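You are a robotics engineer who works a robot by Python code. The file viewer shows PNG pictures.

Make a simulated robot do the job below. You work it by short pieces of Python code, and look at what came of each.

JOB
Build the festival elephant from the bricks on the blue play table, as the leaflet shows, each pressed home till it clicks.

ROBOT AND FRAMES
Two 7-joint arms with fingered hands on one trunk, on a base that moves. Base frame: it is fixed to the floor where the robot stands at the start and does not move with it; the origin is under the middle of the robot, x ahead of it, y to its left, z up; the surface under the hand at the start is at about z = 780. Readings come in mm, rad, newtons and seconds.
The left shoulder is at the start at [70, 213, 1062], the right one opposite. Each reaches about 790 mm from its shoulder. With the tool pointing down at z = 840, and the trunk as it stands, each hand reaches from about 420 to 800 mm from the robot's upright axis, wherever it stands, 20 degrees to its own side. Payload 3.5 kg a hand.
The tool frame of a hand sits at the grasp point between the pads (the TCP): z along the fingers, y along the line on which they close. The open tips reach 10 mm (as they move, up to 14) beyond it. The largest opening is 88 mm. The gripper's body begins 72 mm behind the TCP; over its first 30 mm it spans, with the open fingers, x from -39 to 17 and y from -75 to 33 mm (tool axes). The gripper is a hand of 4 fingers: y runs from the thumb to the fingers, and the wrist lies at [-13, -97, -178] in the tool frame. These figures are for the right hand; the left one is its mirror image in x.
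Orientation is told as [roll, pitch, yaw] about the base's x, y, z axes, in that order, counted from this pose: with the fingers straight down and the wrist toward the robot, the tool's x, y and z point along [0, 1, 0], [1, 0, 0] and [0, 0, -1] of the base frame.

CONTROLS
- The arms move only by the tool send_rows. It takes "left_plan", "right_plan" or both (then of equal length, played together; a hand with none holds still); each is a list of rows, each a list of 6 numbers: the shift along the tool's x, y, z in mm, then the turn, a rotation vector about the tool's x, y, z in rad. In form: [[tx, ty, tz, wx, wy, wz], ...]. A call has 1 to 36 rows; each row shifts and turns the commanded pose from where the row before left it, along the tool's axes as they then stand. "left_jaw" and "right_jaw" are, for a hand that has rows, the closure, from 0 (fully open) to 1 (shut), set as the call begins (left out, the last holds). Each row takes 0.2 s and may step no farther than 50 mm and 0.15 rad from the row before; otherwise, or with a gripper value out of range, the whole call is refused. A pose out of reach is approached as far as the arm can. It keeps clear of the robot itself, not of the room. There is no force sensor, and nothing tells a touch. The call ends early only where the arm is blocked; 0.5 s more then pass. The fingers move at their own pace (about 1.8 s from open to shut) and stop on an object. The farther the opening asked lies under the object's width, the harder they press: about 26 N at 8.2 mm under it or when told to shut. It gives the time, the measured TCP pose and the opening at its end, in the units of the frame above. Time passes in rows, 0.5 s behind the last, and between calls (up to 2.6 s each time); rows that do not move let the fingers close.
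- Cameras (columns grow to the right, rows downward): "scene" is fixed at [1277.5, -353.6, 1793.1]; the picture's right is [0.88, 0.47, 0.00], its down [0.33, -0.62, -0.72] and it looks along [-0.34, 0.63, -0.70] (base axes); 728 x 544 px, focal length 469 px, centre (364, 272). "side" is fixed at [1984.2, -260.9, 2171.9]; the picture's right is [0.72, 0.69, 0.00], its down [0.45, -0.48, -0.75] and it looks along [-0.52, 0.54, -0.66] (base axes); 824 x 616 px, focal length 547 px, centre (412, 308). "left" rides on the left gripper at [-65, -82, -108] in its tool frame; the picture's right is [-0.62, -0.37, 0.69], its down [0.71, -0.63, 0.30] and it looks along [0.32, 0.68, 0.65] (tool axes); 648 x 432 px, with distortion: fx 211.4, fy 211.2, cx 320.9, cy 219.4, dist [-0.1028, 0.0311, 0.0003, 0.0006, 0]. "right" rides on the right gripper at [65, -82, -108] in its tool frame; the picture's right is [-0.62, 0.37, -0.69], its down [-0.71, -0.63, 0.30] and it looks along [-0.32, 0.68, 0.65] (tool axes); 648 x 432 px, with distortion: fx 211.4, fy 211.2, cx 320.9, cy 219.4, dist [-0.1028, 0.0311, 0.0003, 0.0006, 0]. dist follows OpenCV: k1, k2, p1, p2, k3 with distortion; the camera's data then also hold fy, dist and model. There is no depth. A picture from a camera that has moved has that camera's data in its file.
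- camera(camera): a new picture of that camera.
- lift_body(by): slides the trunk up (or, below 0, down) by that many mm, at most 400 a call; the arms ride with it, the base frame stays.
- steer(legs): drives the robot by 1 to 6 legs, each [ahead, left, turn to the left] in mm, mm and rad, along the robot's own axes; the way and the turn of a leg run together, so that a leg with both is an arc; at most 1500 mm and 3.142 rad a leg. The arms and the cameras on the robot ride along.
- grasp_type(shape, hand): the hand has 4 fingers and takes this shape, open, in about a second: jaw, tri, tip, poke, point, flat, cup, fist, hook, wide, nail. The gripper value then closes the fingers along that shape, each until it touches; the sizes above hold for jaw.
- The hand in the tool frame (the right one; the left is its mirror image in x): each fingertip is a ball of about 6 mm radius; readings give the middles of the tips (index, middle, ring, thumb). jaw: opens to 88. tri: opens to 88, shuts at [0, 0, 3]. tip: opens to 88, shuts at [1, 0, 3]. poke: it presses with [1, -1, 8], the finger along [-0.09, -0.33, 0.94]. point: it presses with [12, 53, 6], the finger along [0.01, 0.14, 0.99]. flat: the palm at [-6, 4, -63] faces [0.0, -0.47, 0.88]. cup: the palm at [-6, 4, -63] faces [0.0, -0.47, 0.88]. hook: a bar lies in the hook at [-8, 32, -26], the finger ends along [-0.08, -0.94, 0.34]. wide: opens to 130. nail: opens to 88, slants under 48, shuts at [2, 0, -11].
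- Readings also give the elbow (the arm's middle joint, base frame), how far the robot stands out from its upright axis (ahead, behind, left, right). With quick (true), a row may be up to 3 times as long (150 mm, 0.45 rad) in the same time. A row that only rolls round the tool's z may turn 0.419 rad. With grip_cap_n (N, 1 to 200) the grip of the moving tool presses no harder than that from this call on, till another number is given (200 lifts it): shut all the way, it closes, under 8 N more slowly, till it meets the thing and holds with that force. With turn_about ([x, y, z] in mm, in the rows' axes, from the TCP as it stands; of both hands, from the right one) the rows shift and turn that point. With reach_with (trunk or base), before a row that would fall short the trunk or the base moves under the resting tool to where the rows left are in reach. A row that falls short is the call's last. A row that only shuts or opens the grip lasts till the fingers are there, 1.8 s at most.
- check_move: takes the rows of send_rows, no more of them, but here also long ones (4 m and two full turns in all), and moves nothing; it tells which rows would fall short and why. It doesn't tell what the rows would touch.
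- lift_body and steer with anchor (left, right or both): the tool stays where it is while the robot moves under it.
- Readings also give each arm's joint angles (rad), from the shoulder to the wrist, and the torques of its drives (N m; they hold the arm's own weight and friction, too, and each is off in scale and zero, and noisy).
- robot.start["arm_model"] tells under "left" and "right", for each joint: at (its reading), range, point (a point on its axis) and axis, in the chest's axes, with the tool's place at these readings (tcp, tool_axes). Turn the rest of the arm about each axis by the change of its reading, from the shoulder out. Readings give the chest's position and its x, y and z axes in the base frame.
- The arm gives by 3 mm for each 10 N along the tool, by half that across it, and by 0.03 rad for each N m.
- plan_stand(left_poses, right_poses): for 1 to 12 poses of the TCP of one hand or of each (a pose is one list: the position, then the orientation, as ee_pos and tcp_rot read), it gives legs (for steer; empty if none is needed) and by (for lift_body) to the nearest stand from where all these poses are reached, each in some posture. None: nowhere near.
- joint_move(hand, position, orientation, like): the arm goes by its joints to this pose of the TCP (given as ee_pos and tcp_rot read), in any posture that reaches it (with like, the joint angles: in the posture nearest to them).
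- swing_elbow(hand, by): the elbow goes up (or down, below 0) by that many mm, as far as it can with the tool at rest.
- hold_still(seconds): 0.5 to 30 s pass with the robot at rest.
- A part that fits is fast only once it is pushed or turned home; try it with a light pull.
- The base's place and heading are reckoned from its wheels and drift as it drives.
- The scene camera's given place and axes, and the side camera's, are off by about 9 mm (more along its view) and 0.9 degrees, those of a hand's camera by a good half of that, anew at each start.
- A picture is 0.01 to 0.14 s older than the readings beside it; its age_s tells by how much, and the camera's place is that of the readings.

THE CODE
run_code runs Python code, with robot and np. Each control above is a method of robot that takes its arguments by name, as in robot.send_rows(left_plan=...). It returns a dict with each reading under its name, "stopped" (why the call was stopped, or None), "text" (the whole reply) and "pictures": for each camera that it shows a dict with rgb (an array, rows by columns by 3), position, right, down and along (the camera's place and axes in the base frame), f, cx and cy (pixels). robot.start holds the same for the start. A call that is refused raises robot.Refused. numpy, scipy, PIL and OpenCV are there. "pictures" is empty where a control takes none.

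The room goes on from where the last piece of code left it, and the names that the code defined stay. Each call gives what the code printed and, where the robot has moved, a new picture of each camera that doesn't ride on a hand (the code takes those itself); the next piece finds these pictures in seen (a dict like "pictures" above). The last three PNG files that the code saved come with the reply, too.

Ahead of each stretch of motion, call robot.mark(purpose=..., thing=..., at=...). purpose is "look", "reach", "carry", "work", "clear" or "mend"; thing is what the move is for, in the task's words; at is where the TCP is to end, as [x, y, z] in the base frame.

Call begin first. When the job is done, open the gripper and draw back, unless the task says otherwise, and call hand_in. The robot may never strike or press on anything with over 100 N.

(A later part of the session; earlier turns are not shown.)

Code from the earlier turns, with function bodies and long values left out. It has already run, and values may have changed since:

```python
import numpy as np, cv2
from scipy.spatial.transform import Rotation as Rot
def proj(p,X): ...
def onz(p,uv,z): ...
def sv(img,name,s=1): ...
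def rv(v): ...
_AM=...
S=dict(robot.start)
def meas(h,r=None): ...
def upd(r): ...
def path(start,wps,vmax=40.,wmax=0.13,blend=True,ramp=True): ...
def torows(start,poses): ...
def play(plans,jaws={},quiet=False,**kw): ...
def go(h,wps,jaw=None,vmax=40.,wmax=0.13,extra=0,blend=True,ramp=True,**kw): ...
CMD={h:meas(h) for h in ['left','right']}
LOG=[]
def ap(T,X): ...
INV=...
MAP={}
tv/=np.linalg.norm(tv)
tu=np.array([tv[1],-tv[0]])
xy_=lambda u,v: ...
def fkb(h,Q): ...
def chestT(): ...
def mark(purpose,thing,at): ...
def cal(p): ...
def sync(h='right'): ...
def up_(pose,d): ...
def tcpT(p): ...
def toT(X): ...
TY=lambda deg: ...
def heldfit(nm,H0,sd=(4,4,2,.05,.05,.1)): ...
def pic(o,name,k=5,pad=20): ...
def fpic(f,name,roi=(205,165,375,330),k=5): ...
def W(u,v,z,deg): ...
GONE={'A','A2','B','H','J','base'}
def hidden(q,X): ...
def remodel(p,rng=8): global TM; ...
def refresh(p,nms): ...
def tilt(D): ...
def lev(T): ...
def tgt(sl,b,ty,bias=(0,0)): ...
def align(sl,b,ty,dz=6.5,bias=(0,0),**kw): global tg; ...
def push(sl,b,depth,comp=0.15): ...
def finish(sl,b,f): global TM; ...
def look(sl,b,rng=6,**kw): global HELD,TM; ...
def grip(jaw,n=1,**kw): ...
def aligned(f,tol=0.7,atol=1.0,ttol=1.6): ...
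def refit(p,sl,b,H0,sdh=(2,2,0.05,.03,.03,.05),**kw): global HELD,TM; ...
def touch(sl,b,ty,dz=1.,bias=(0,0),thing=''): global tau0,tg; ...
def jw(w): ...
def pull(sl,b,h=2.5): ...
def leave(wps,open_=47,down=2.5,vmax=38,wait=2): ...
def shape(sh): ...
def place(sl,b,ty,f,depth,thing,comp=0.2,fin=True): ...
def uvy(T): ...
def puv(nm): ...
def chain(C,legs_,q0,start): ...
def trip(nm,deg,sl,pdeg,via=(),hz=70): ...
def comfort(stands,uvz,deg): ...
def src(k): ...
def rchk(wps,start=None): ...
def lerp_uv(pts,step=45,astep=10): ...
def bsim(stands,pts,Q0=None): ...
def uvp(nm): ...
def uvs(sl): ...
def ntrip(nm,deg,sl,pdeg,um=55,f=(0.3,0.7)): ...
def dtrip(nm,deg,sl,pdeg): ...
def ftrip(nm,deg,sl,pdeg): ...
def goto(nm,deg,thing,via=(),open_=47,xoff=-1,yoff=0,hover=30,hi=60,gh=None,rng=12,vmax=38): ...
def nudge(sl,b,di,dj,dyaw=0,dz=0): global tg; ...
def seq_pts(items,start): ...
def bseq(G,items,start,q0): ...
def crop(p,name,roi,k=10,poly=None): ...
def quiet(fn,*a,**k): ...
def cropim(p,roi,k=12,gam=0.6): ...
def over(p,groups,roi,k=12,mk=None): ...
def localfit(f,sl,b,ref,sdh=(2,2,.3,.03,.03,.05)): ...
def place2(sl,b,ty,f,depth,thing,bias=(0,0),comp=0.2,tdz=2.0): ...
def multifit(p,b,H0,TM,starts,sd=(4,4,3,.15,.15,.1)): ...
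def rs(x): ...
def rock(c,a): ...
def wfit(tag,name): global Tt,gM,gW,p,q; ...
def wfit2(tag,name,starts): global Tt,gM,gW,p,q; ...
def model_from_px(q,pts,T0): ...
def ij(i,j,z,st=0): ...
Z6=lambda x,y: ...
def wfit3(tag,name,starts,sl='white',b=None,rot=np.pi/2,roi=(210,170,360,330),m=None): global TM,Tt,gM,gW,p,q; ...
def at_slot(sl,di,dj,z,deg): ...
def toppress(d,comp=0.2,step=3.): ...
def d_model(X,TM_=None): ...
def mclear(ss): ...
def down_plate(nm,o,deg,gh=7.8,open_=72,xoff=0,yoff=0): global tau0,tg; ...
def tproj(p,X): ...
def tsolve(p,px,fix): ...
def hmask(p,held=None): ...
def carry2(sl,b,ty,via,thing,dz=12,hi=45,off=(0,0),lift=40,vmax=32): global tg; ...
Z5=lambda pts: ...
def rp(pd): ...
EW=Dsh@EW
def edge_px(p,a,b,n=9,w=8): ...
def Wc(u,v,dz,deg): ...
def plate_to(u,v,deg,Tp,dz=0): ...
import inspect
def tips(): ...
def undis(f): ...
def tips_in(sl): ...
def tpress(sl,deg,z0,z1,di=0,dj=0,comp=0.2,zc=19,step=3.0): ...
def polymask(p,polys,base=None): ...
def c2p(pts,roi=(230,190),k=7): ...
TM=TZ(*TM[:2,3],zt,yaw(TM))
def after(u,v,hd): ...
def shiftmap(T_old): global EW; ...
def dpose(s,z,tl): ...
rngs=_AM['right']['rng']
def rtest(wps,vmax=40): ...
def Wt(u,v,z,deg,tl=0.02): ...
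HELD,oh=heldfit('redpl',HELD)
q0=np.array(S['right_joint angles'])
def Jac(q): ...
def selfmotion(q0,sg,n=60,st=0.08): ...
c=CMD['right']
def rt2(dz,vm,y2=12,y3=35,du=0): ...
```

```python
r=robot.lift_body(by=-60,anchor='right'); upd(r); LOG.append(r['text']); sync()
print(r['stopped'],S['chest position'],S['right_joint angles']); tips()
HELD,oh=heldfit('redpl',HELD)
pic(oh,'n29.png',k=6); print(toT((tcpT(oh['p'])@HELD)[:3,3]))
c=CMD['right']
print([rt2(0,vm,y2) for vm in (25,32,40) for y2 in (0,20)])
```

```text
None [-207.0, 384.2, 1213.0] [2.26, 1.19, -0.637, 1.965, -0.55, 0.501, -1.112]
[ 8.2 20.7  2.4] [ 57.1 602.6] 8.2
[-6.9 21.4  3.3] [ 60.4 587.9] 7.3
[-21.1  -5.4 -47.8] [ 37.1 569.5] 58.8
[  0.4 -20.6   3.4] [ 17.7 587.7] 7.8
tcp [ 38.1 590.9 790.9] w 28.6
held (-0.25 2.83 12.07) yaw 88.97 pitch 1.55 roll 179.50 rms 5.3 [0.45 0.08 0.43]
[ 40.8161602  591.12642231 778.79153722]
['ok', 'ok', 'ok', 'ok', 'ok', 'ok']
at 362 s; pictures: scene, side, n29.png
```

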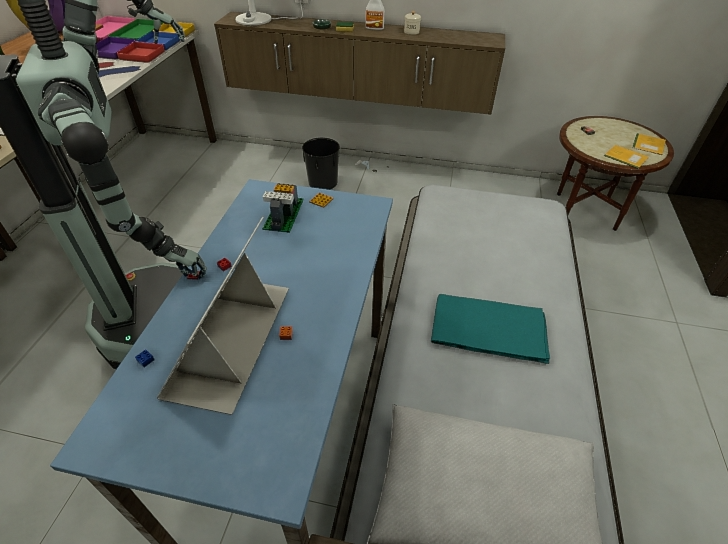

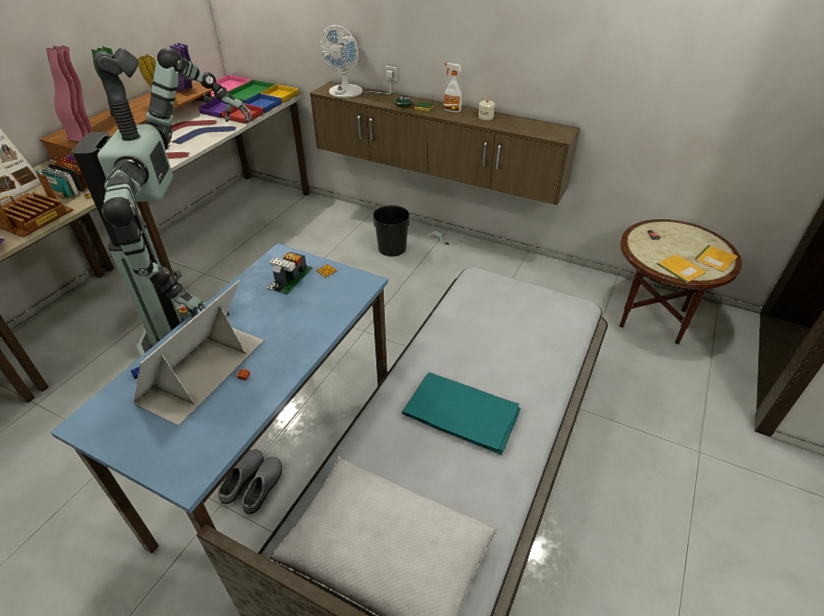

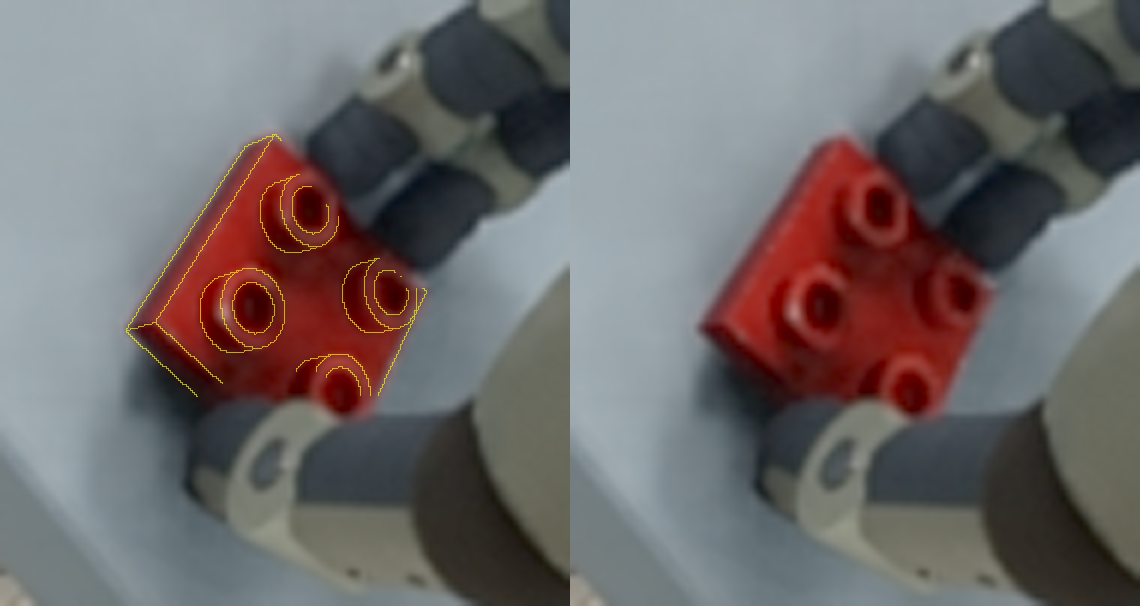

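```python
wps=[Wt(37,630,789.7,12,0.012),Wt(38,830,789.5,30,0.012)]
print(rtest(wps+[Wt(38,1000,789,45),W(9,1113,789,52),W(40,1080,830,55),W(150,960,920,85),W(205,907,893,92)]))
go('right',wps,vmax=30)
tips(); print(S['right_joint angles'])
HELD,oh=heldfit('redpl',HELD)
pic(oh,'n30.png',k=6); print(toT((tcpT(oh['p'])@HELD)[:3,3]))
```

```text
('every row is in reach', 'sim e 0 self 68', [1.79, 0.64, 0.47, 1.08, -0.07, -0.73, -1.56])
right t 364.4 pos [267.3 507.6 790.5] rpy [0.003 0.016 0.855] err [-1.2 -0.5  1. ] [-0.001  0.005 -0.004] w 28.0 stop None
[ 7.  21.1  3.3] [ 51.5 846.5] 6.9
[-7.6 20.6  2.8] [ 58.3 833.5] 7.3
[-20.7  -5.  -49.6] [ 43.4 809.7] 60.1
[  0.4 -20.6   3.4] [ 18.6 820. ] 7.4
tcp [ 36.7 829.9 790.5] w 28.0
[1.801, 0.846, 0.26, 2.08, -0.066, 0.77, -0.918]
held (-0.56 1.42 10.52) yaw 88.75 pitch 0.85 roll 179.77 rms 5.6 [0.47 0.15 0.49]
[ 38.07356528 830.09185005 779.9563784 ]
at 364 s; pictures: scene, side, n30.png
```

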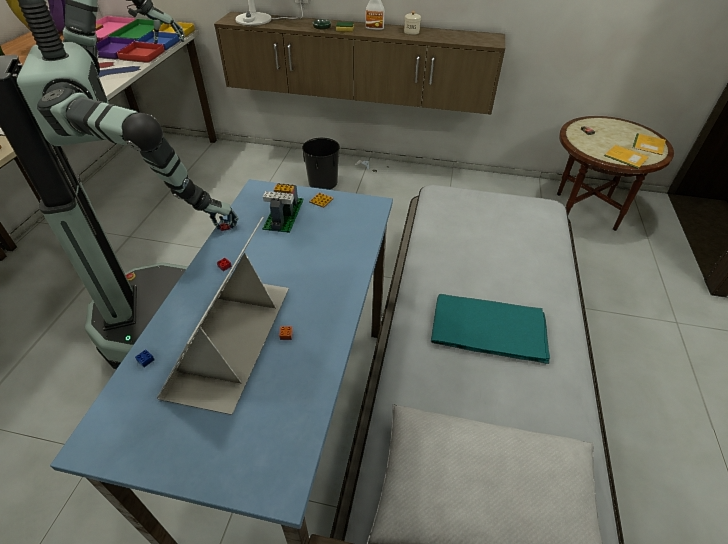

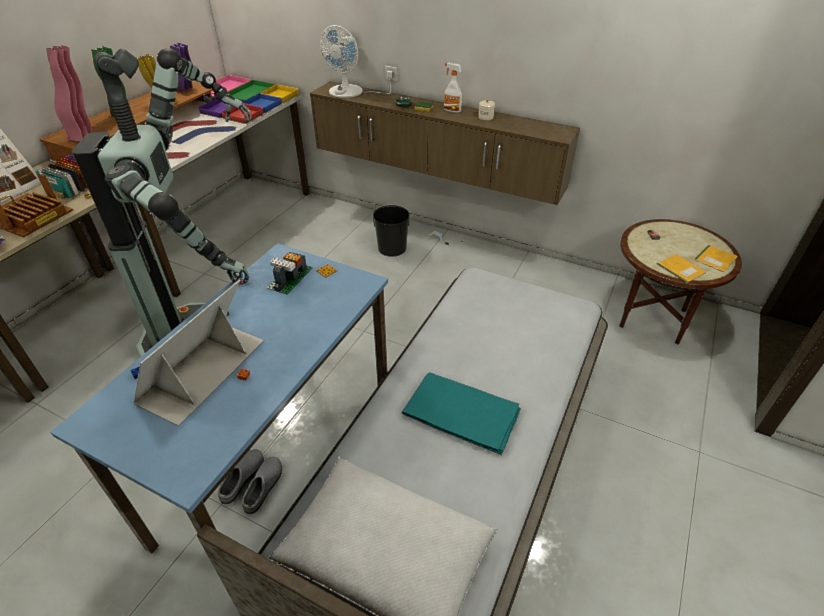

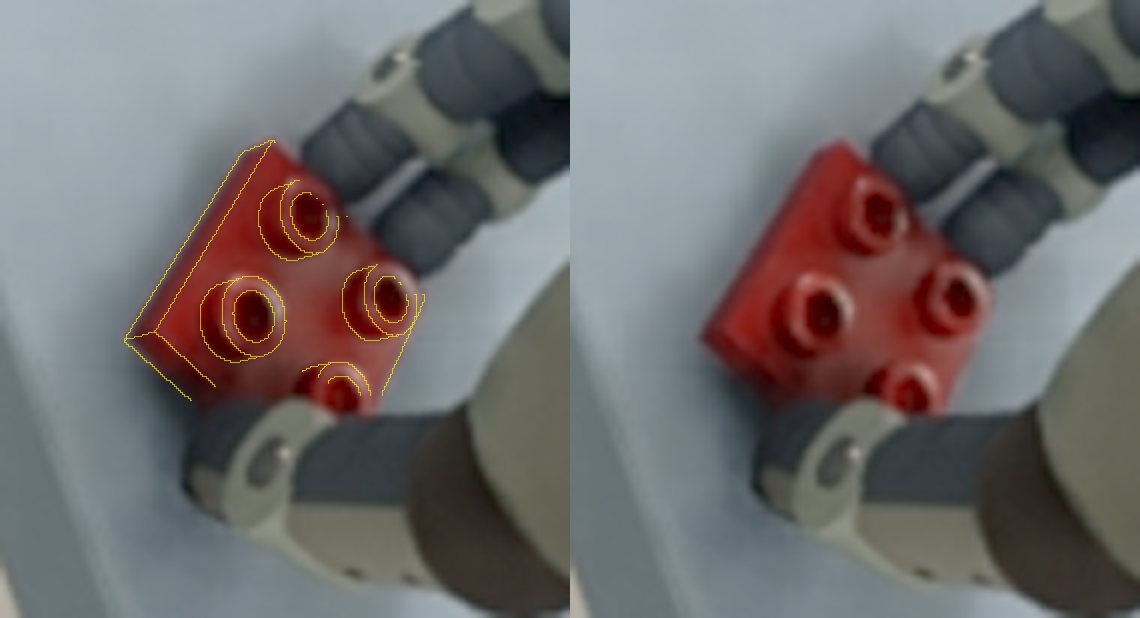

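```python
wps=[Wt(36,1000,789.6,46,0.012),Wt(32,1075,789.6,52,0.012)]
go('right',wps,vmax=30)
tips(); print(S['right_joint angles'])
HELD,oh=heldfit('redpl',HELD)
print(toT((tcpT(oh['p'])@HELD)[:3,3]))
p=oh['p']; q=cal(p)
sv(cropim(p,(190,130,370,350),k=5),'n31.png')
print(proj(q,ap(EW,np.array([np.r_[xy_(0.3,1122.5),779.5],np.r_[xy_(0.3,1060),779.5],np.r_[xy_(60,1122.5),779.5]]))))
```

```text
right t 366.9 pos [179.3 737.8 790. ] rpy [0.004 0.018 1.238] err [-2.9  0.3  0.4] [-0.004  0.006 -0.005] w 28.4 stop None
[ 6.7 20.   3.4] [  36.5 1096.1] 6.3
[-7.8 20.   3.2] [  47.9 1087.1] 6.4
[-21.1  -5.7 -48.7] [  43.1 1059.3] 58.7
[  0.4 -20.6   3.4] [  16.3 1060.3] 7.0
tcp [  29.4 1076.3  790. ] w 28.4
[1.641, 0.23, 0.665, 1.595, 0.298, 0.461, -0.677]
held (-0.74 0.98 10.46) yaw 88.98 pitch 1.14 roll -179.69 rms 5.3 [0.34 0.25 0.41]
[  30.43358749 1076.46160292  779.52485151]
[[265.62602388 193.6881006 ]
 [266.40435666 282.38117065]
 [323.82857236 209.43573086]]
at 367 s; pictures: scene, side, n31.png
```

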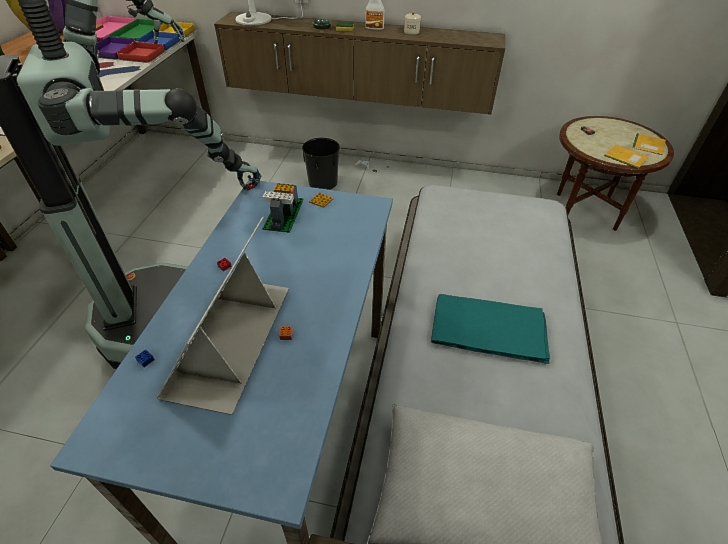

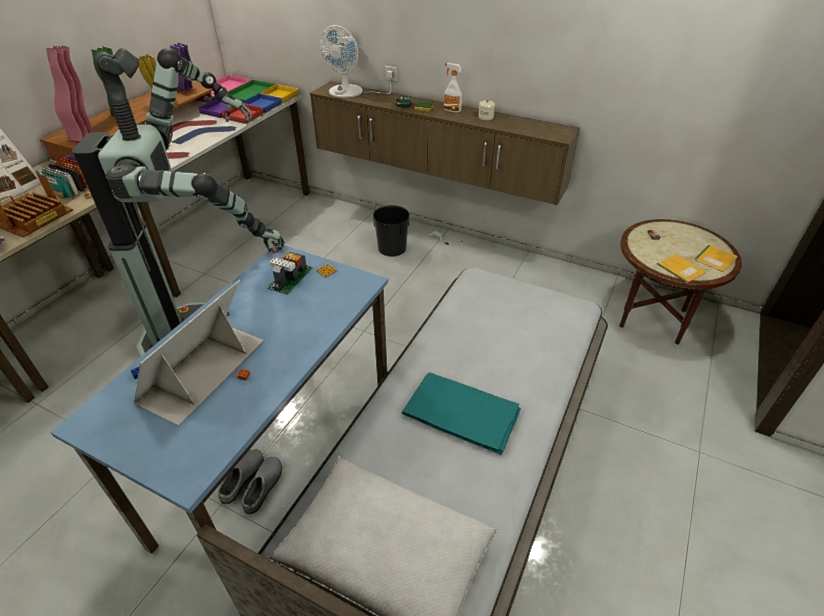

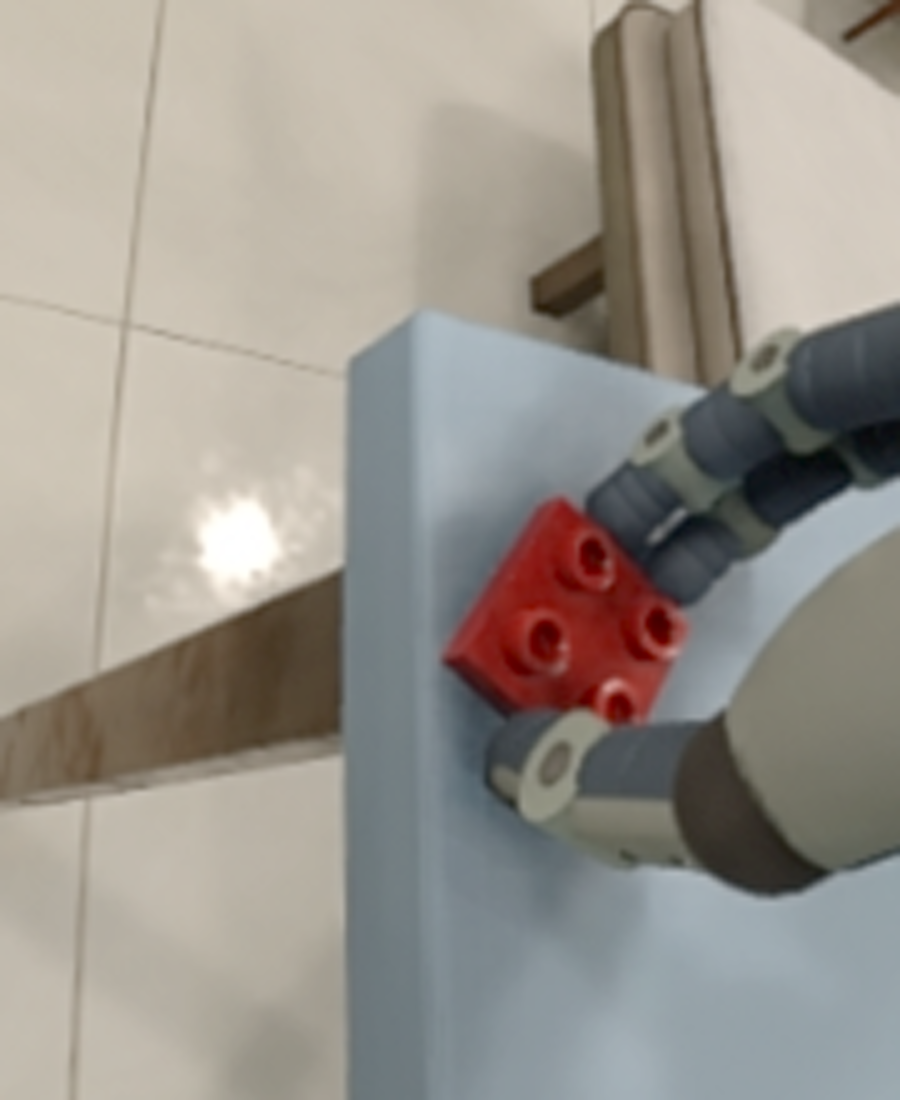

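```python
zt_loc=779.5
le=edge_px(p,(280,193.7),(325,206),n=8,w=5) if 'w' in inspect.signature(edge_px).parameters else edge_px(p,(280,193.7),(325,206))
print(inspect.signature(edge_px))
print(toT(onz(q,le,zt_loc-0.8))[:,:2].round(1).tolist())
im=p['rgb'].astype(float).mean(2)
pts_=[]
for y in (200,212,225,240,310,330):
    row=im[y-1:y+2,262:286].mean(0); print(y,row.round().astype(int).tolist())
    lo=row[2:6].mean(); hi=row.max(); k=np.argmax(row>(lo+hi)/2); pts_.append((262+k-1+((lo+hi)/2-row[k-1])/(row[k]-row[k-1]),y))
print(toT(onz(q,np.array(pts_),zt_loc-1.2))[:,:2].round(1).tolist())
lo_=edge_px(p,(260,210),(258.8,240),n=4); print(lo_.round(1).tolist(), toT(onz(q,lo_,zt_loc-25))[:,:2].round(1).tolist())
```

```text
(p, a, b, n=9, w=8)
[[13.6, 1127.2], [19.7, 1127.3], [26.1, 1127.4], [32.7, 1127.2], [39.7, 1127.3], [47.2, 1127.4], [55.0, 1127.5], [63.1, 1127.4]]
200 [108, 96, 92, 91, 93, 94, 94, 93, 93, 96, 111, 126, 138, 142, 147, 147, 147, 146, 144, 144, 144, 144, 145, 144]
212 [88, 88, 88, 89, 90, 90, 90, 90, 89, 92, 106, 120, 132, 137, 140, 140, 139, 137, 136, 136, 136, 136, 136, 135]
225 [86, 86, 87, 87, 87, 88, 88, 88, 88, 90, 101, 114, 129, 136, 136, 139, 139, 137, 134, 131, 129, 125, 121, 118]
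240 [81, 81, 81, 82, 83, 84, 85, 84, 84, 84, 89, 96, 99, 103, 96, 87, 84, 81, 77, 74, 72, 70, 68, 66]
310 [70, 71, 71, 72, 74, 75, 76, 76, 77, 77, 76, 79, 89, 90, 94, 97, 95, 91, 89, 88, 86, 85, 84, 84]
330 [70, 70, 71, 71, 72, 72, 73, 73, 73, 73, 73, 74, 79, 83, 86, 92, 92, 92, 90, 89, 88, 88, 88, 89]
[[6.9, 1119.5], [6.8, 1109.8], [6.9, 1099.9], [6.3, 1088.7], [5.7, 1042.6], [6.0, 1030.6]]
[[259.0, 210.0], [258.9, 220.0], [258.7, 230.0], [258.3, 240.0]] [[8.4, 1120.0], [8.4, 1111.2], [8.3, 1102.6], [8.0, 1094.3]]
at 367 s; pictures: none, as the robot has not moved
```

```python
CORN=np.array([6.2,1127.8])
def duv(d):
    return EW[:3,:3]@np.r_[d[0]*tu+d[1]*tv,0] if np.size(tu)==2 else None
print(tu,tv)
pl_uv=toT((tcpT(oh['p'])@HELD)[:3,3])[:2]
c=CMD['right']
d=np.array([15.7,1118.3])-pl_uv
e=(c[0]+duv(d),c[1])
P=[(c[0]+duv(d*t),c[1]) for t in (0.2,0.5,0.75,0.92,1.0)]
play({'right':P})
def tips_c():
    pM,RM=meas('right')
    X=toT(pM+np.array(S['right_fingertips'])@RM.T)
    print('tips a,b,h',np.c_[X[:,0]-CORN[0],CORN[1]-X[:,1],X[:,2]-zt_loc][[0,1,3]].round(1).tolist(),S['right_width'])
tips_c()
HELD,oh=heldfit('redpl',HELD)
X=toT((tcpT(oh['p'])@HELD)[:3,3]); print('plate a,b',X[0]-CORN[0],CORN[1]-X[1],X[2])
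p=oh['p']; q=cal(p)
sv(cropim(p,(240,190,370,340),k=7),'n32.png')
```

```text
[0.95285797 0.3034167 ] [-0.3034167   0.95285797]
right t 368.2 pos [152.8 772.8 791. ] rpy [1.000e-03 1.700e-02 1.244e+00] err [-1.7  0.7  1.4] [-0.004  0.003  0.001] w 28.2 stop None
tips a,b,h [[16.3, -11.5, 8.0], [28.2, -1.9, 7.6], [-3.3, 25.8, 8.5]] 28.2
held (-0.80 1.47 10.31) yaw 89.46 pitch 1.58 roll 179.91 rms 5.4 [0.35 0.26 0.43]
plate a,b 11.105818781860822 9.223105832454621 780.6688010294366
at 368 s; pictures: scene, side, n32.png
```

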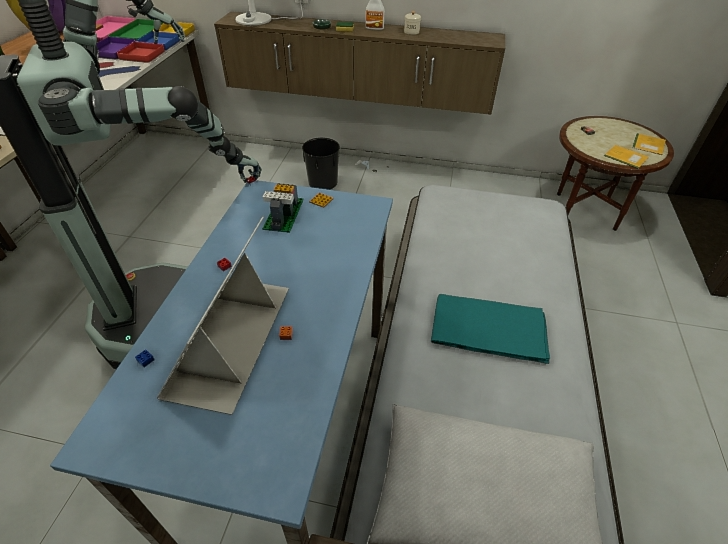

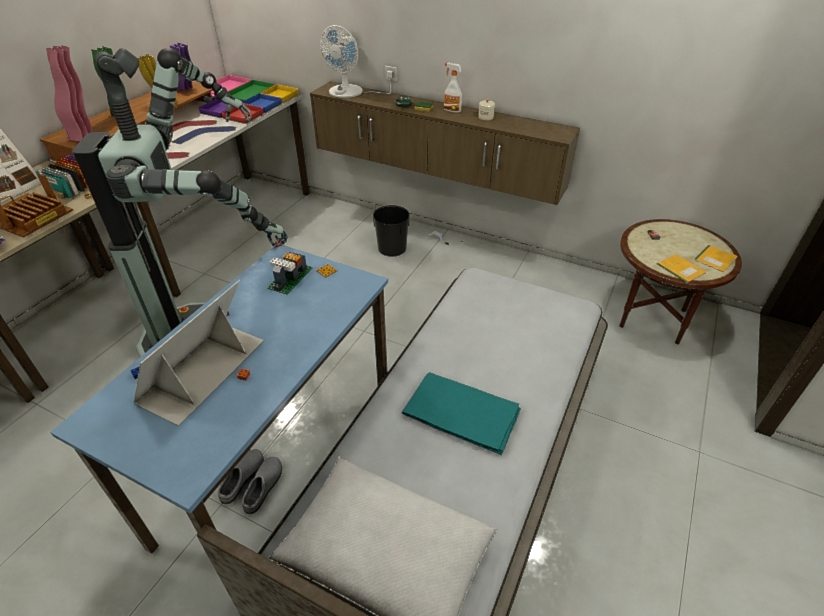

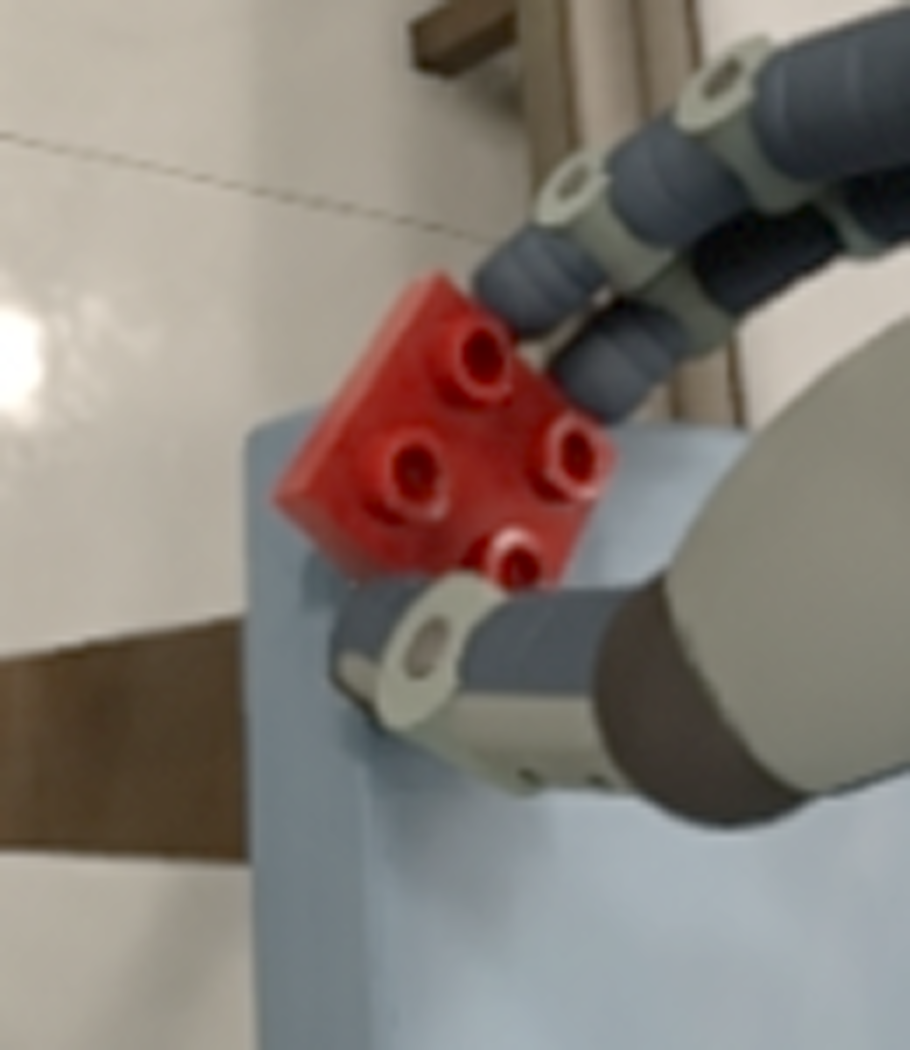

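```python
Tpl=tcpT(p)@HELD; zp=Tpl[2,3]
le=edge_px(p,(331,250.8),(343,251.6),n=4,w=4)
print(toT(onz(q,le,zp-0.8))[:,:2].round(1).tolist())
im=p['rgb'].astype(float).mean(2); pts_=[]
for y in (305,315,325,335):
    row=im[y-1:y+2,283:303].mean(0); print(y,row.round().astype(int).tolist())
    lo=row[2:6].mean(); hi=row.max(); k=np.argmax(row>(lo+hi)/2); pts_.append((283+k-1+((lo+hi)/2-row[k-1])/(row[k]-row[k-1]),y))
print(toT(onz(q,np.array(pts_),zp-1.2))[:,:2].round(1).tolist())
lo_=edge_px(p,(275,262),(275.5,325),n=5,w=4); print(lo_.round(1).tolist(), toT(onz(q,lo_,zp-25))[:,:2].round(1).tolist())
print(toT(Tpl[:3,3]))
```

```text
[[51.3, 1127.4], [56.5, 1127.7], [62.0, 1127.8], [67.7, 1128.0]]
305 [76, 76, 76, 77, 75, 75, 75, 75, 78, 83, 73, 70, 66, 64, 61, 62, 63, 64, 66, 68]
315 [75, 75, 75, 76, 76, 77, 77, 78, 80, 88, 90, 91, 92, 89, 86, 85, 85, 85, 86, 87]
325 [75, 75, 74, 75, 76, 76, 78, 77, 78, 85, 91, 94, 100, 101, 102, 103, 103, 105, 107, 109]
335 [74, 74, 74, 74, 75, 76, 76, 76, 76, 79, 88, 94, 97, 98, 106, 108, 109, 113, 116, 119]
[[6.3, 1086.1], [6.1, 1079.6], [7.4, 1073.1], [8.1, 1066.6]]
[[273.3, 262.0], [274.6, 277.8], [274.8, 293.5], [275.1, 309.3], [275.7, 325.0]] [[7.7, 1119.0], [8.7, 1106.6], [8.4, 1094.5], [8.4, 1082.9], [8.5, 1071.6]]
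[  17.30581878 1118.57689417  780.66880103]
at 368 s; pictures: none, as the robot has not moved
```

```python
CORN=np.array([6.5,1128.1]); zt_loc=zp
c=CMD['right']; xv=c[1][:,0]
a1=(c[0]+xv*2.4,c[1])
Rl=c[1]@rv(np.array([-0.014,0,0]))
a2=(c[0]+xv*3.2+np.array([0,0,-2.1]),Rl)
mark('reach','red 2x2 plate',a2[0])
play({'right':[a1]})
play({'right':[a1,a1,a2]},{'right':jw(36.5)})
tips_c()
H0=HELD.copy(); H0[2,3]-=2; H0[0,3]-=0.8
HELD,oh=heldfit('redpl',H0)
X=toT((tcpT(oh['p'])@HELD)[:3,3]); print('plate a,b',X[0]-CORN[0],CORN[1]-X[1],X[2])
sv(cropim(oh['p'],(240,190,370,340),k=6),'n33.png')
```

```text
right t 369.4 pos [150.7 773.5 788.7] rpy [0.003 0.017 1.244] err [-1.5  0.6 -0.9] [-0.004  0.004  0.001] w 28.2 stop None
right t 371.2 pos [152.2 772.2 785.8] rpy [0.004 0.    1.245] err [ 0.7 -0.9 -1.7] [-0.001  0.004  0.002] w 35.7 stop None
tips a,b,h [[18.0, -12.9, 2.1], [30.0, -4.6, 2.2], [-5.8, 31.2, 1.7]] 35.7
held (-0.91 2.04 7.29) yaw 88.28 pitch 0.02 roll 179.25 rms 6.5 [0.35 0.25 0.41]
plate a,b 10.572650038258484 9.362310261170478 778.5075549725044
at 371 s; pictures: scene, side, n33.png
```

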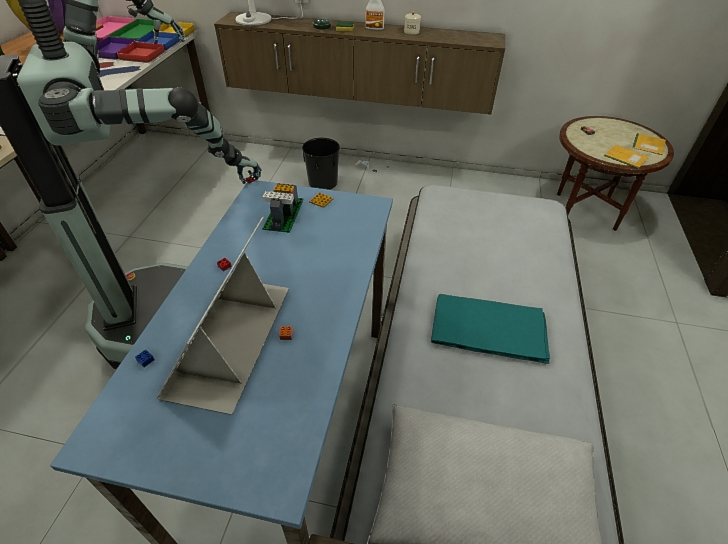

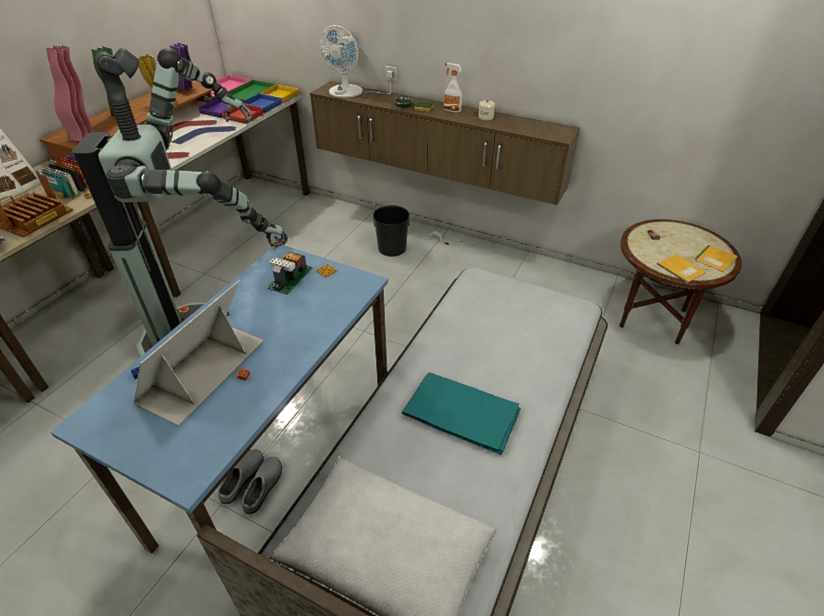

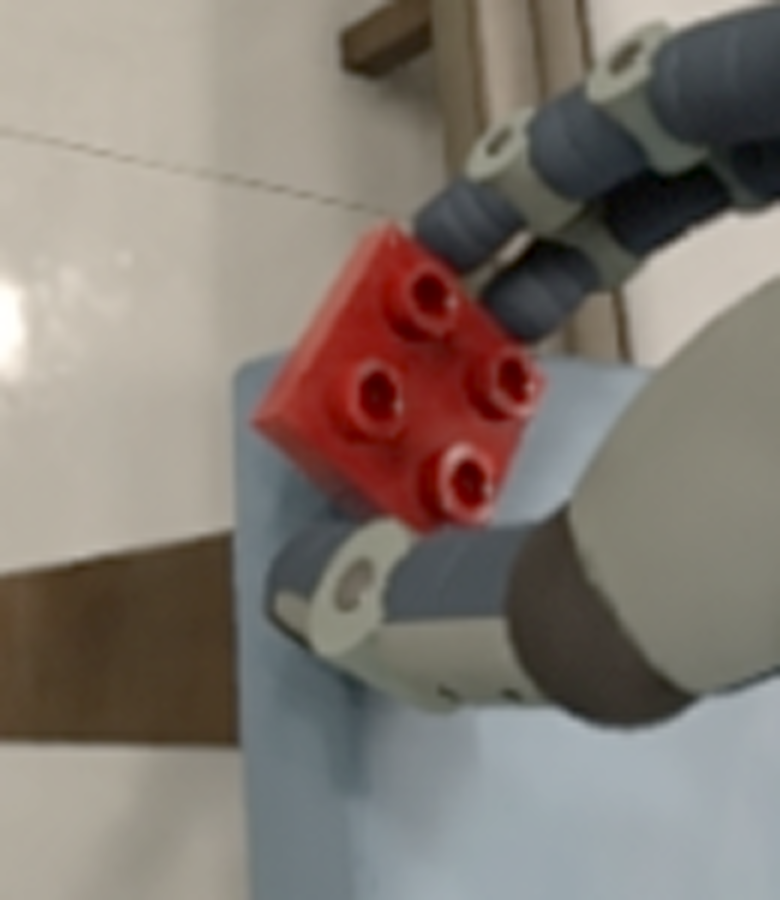

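```python
def corner_now(p,zp,le_a,le_b,ne_a,ne_b):
    q=cal(p)
    le=edge_px(p,le_a,le_b,n=4,w=4); lo_=edge_px(p,ne_a,ne_b,n=4,w=4)
    v_=toT(onz(q,le,zp-0.8))[:,1]; u_=toT(onz(q,lo_,zp-25))[:,0]
    print(v_.round(1),u_.round(1))
    return np.array([np.median(u_)-1.9,np.median(v_)+0.4])
p=oh['p']; Tpl=tcpT(p)@HELD; zt_loc=Tpl[2,3]
CORN=corner_now(p,zt_loc,(333,250.3),(345,251.6),(279.3,272),(281,330))
X=toT(Tpl[:3,3]); print(CORN,'plate a,b',X[0]-CORN[0],CORN[1]-X[1]); tips_c()
```

```text
[1127.7 1127.3 1127.3 1127.8] [10.1  9.3  9.6  9.8]
[   7.77248958 1127.92154339] plate a,b 9.300160455145026 9.183853648216882
tips a,b,h [[16.8, -13.1, 4.2], [28.7, -4.8, 4.4], [-7.1, 31.1, 3.9]] 35.7
at 371 s; pictures: none, as the robot has not moved
```

```python
c=CMD['right']
a1=(c[0]+xv*1.5+np.array([0,0,0.7]),c[1]); a2=(c[0]+xv*2.8+np.array([0,0,0.8]),c[1])
play({'right':[a1,a1,a2,a2]},{'right':jw(26.0)})
H0=HELD.copy(); H0[2,3]+=0.7; H0[0,3]-=1.2
HELD,oh=heldfit('redpl',H0)
p=oh['p']; Tpl=tcpT(p)@HELD; zt_loc=Tpl[2,3]
print(S['right_fingertips']); tips_c()
sv(cropim(oh['p'],(240,190,370,340),k=6),'n34.png')
```

```text
right t 372.3 pos [148.1 773.9 788. ] rpy [0.002 0.    1.245] err [-0.7 -0.1 -0.3] [-0.001  0.003  0.002] w 29.5 stop None
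held (-2.25 2.12 6.81) yaw 86.70 pitch 0.04 roll 179.03 rms 6.3 [0.44 0.31 0.5 ]
[[7.0, 19.9, 2.7], [-6.4, 21.0, 3.9], [-20.8, -5.8, -50.2], [0.5, -21.4, 1.8]]
tips a,b,h [[10.7, -12.7, 4.1], [22.0, -5.4, 2.9], [-9.5, 23.9, 5.0]] 29.5
at 372 s; pictures: scene, side, n34.png
```

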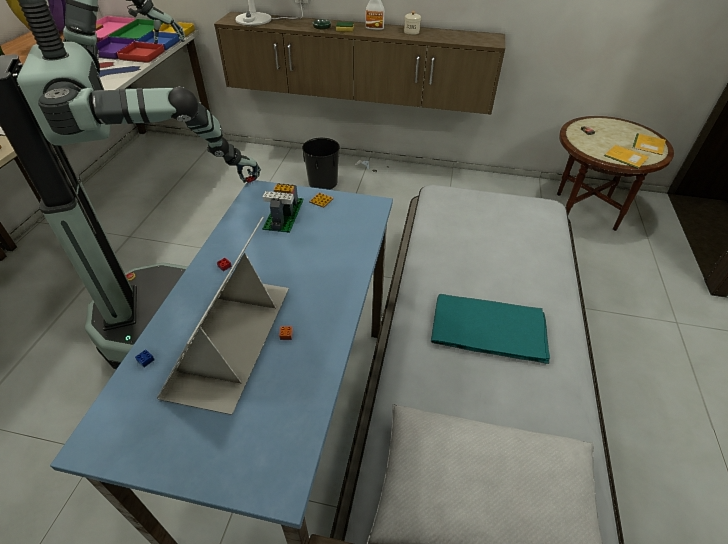

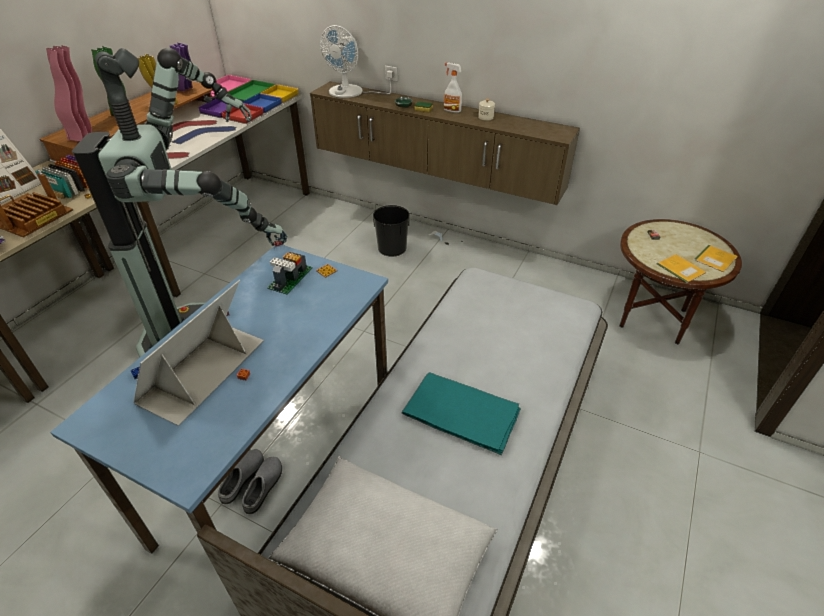

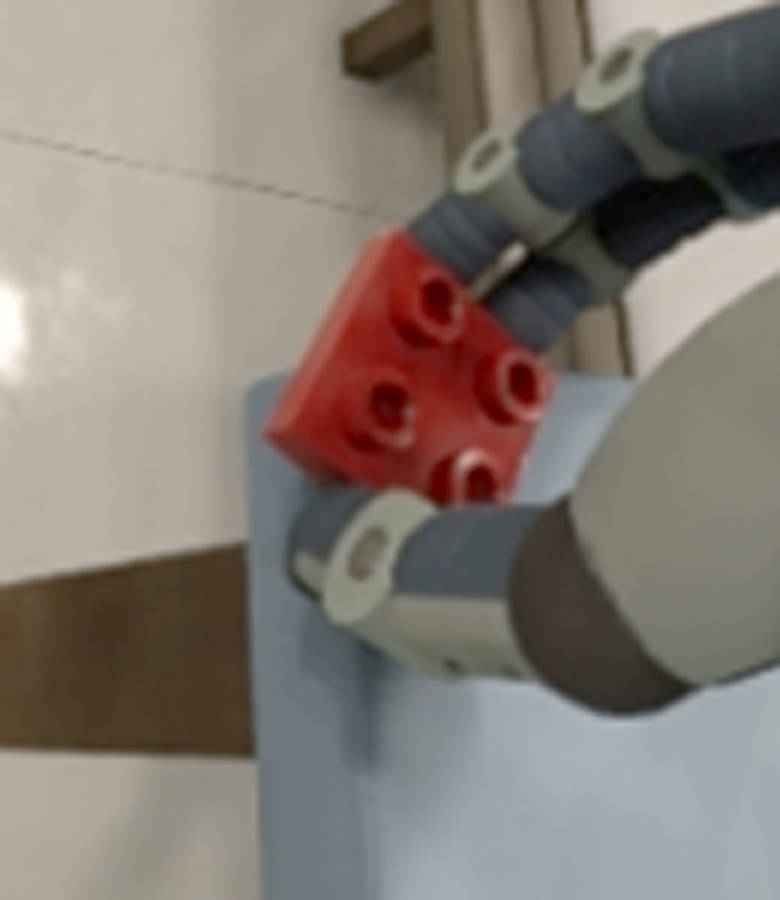

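```python
sync()
w1=up_(CMD['right'],8); w2=W(55,1078,812,56)
mark('carry','red 2x2 plate',w2[0])
go('right',[w1,w2],vmax=16)
print(S['right_fingertips'],S['right_width'])
HELD,oh=heldfit('redpl',HELD)
pic(oh,'n35.png',k=6)
p=oh['p']; T_old=TM.copy(); om=remodel(p,rng=10); print(toT(T_old[:3,3]),toT(TM[:3,3]))
pic(om,'n35_m.png',k=2)
```

```text
right t 374.1 pos [202.8 746.5 811.2] rpy [1.000e-03 2.000e-03 1.307e+00] err [-0.1 -1.4 -0.8] [-0.002  0.001 -0.006] w 28.8 stop None
[[7.1, 20.8, 3.8], [-6.4, 21.0, 3.9], [-20.7, -5.8, -51.7], [-0.4, -19.8, 1.5]] 28.8
held (-2.54 2.80 7.61) yaw 88.39 pitch -1.76 roll 178.83 rms 6.3 [0.34 0.25 0.41]
model (390.13 673.44 780.52) yaw -68.06 pitch 0.05 roll -0.45 rms 5.7
[203.97950661 938.45171004 780.        ] [207.29372833 946.10398989 780.        ]
at 374 s; pictures: scene, side, n35.png, n35_m.png
```

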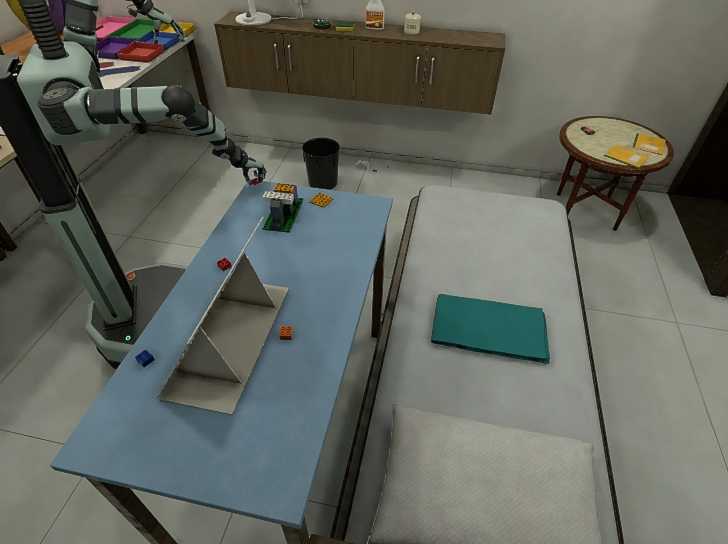

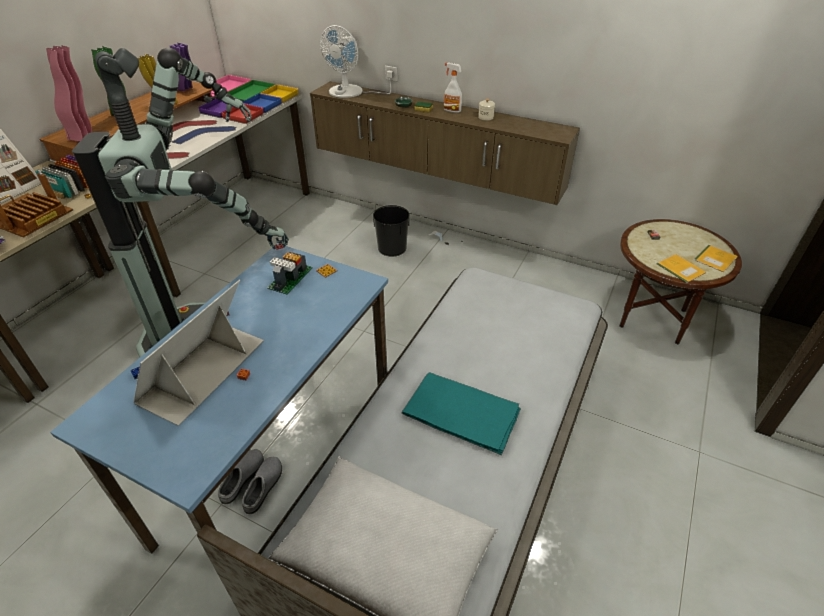

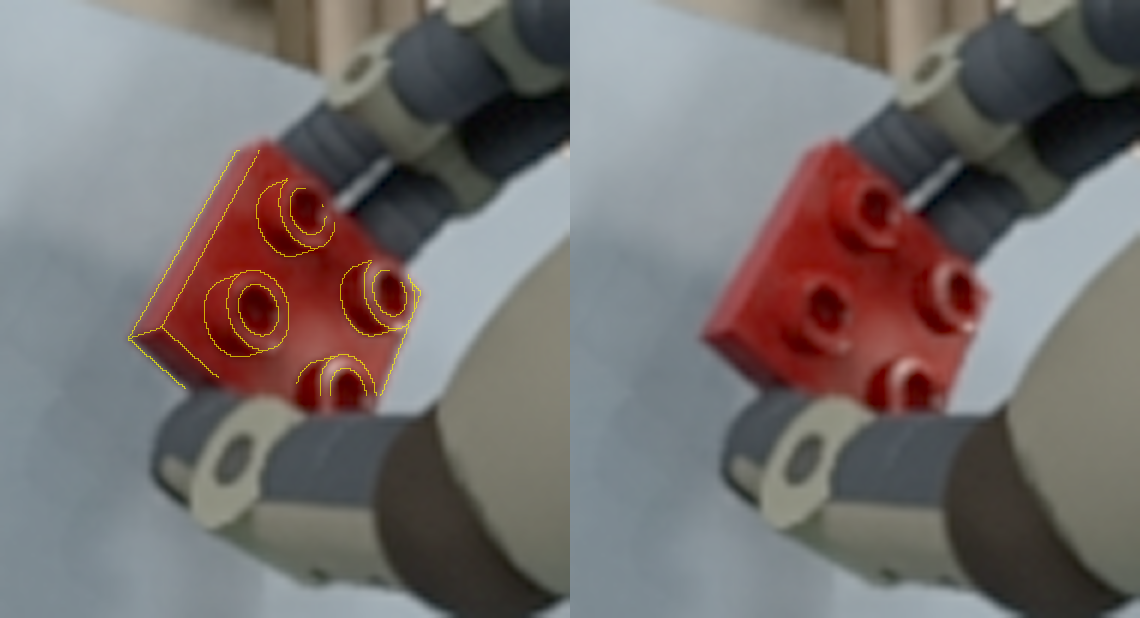

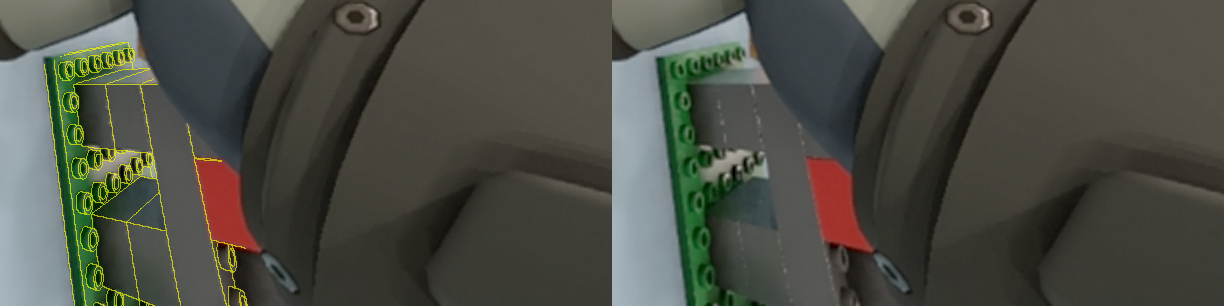

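```python
Mb=MAP['blue'].copy(); shiftmap(T_old); MAP['blue']=Mb
GONE.add('redpl'); bH=INV['redpl'][0]
f=carry2('redpl',bH,TY(92),[W(105,1000,900,74)],'red 2x2 plate',dz=14,hi=36,lift=10,vmax=28)
print(S['right_fingertips'])
fpic(f,'n36_over.png',roi=(215,165,375,330),k=4)
```

```text
rows 12 e 0 leaf 167 self 81 q [ 1.81  0.64  0.43  1.08 -0.15 -0.74 -1.49] q4max 1.65 worst leaf (149, 21) lowest arm z 980
every row is in reach
right t 377.6 pos [401.2 641.2 903.2] rpy [ 0.016 -0.03   1.927] err [0.5 0.7 0.5] [ 0.005 -0.001  0.002] w 28.8 stop None
[1.827, 0.639, 0.408, 1.089, -0.169, -0.745, -1.471] 28.8
model (391.98 672.28 781.87) yaw -68.04 pitch 0.10 roll -0.00 [0.03 0.03 0.04] rms 6.0 last 0.09
held (-1.62 1.38 5.90) yaw 88.31 pitch -2.51 roll 178.52 [0.12 0.41 0.39]
brick vs slot: di -1.04 dj -1.51 dz 14.40 yaw 0.18 tilt i 0.62 j -0.86
[[7.1, 20.8, 3.8], [-6.4, 21.0, 3.9], [-20.7, -5.8, -51.7], [-0.4, -19.8, 1.5]]
at 378 s; pictures: scene, side, n36_over.png
```

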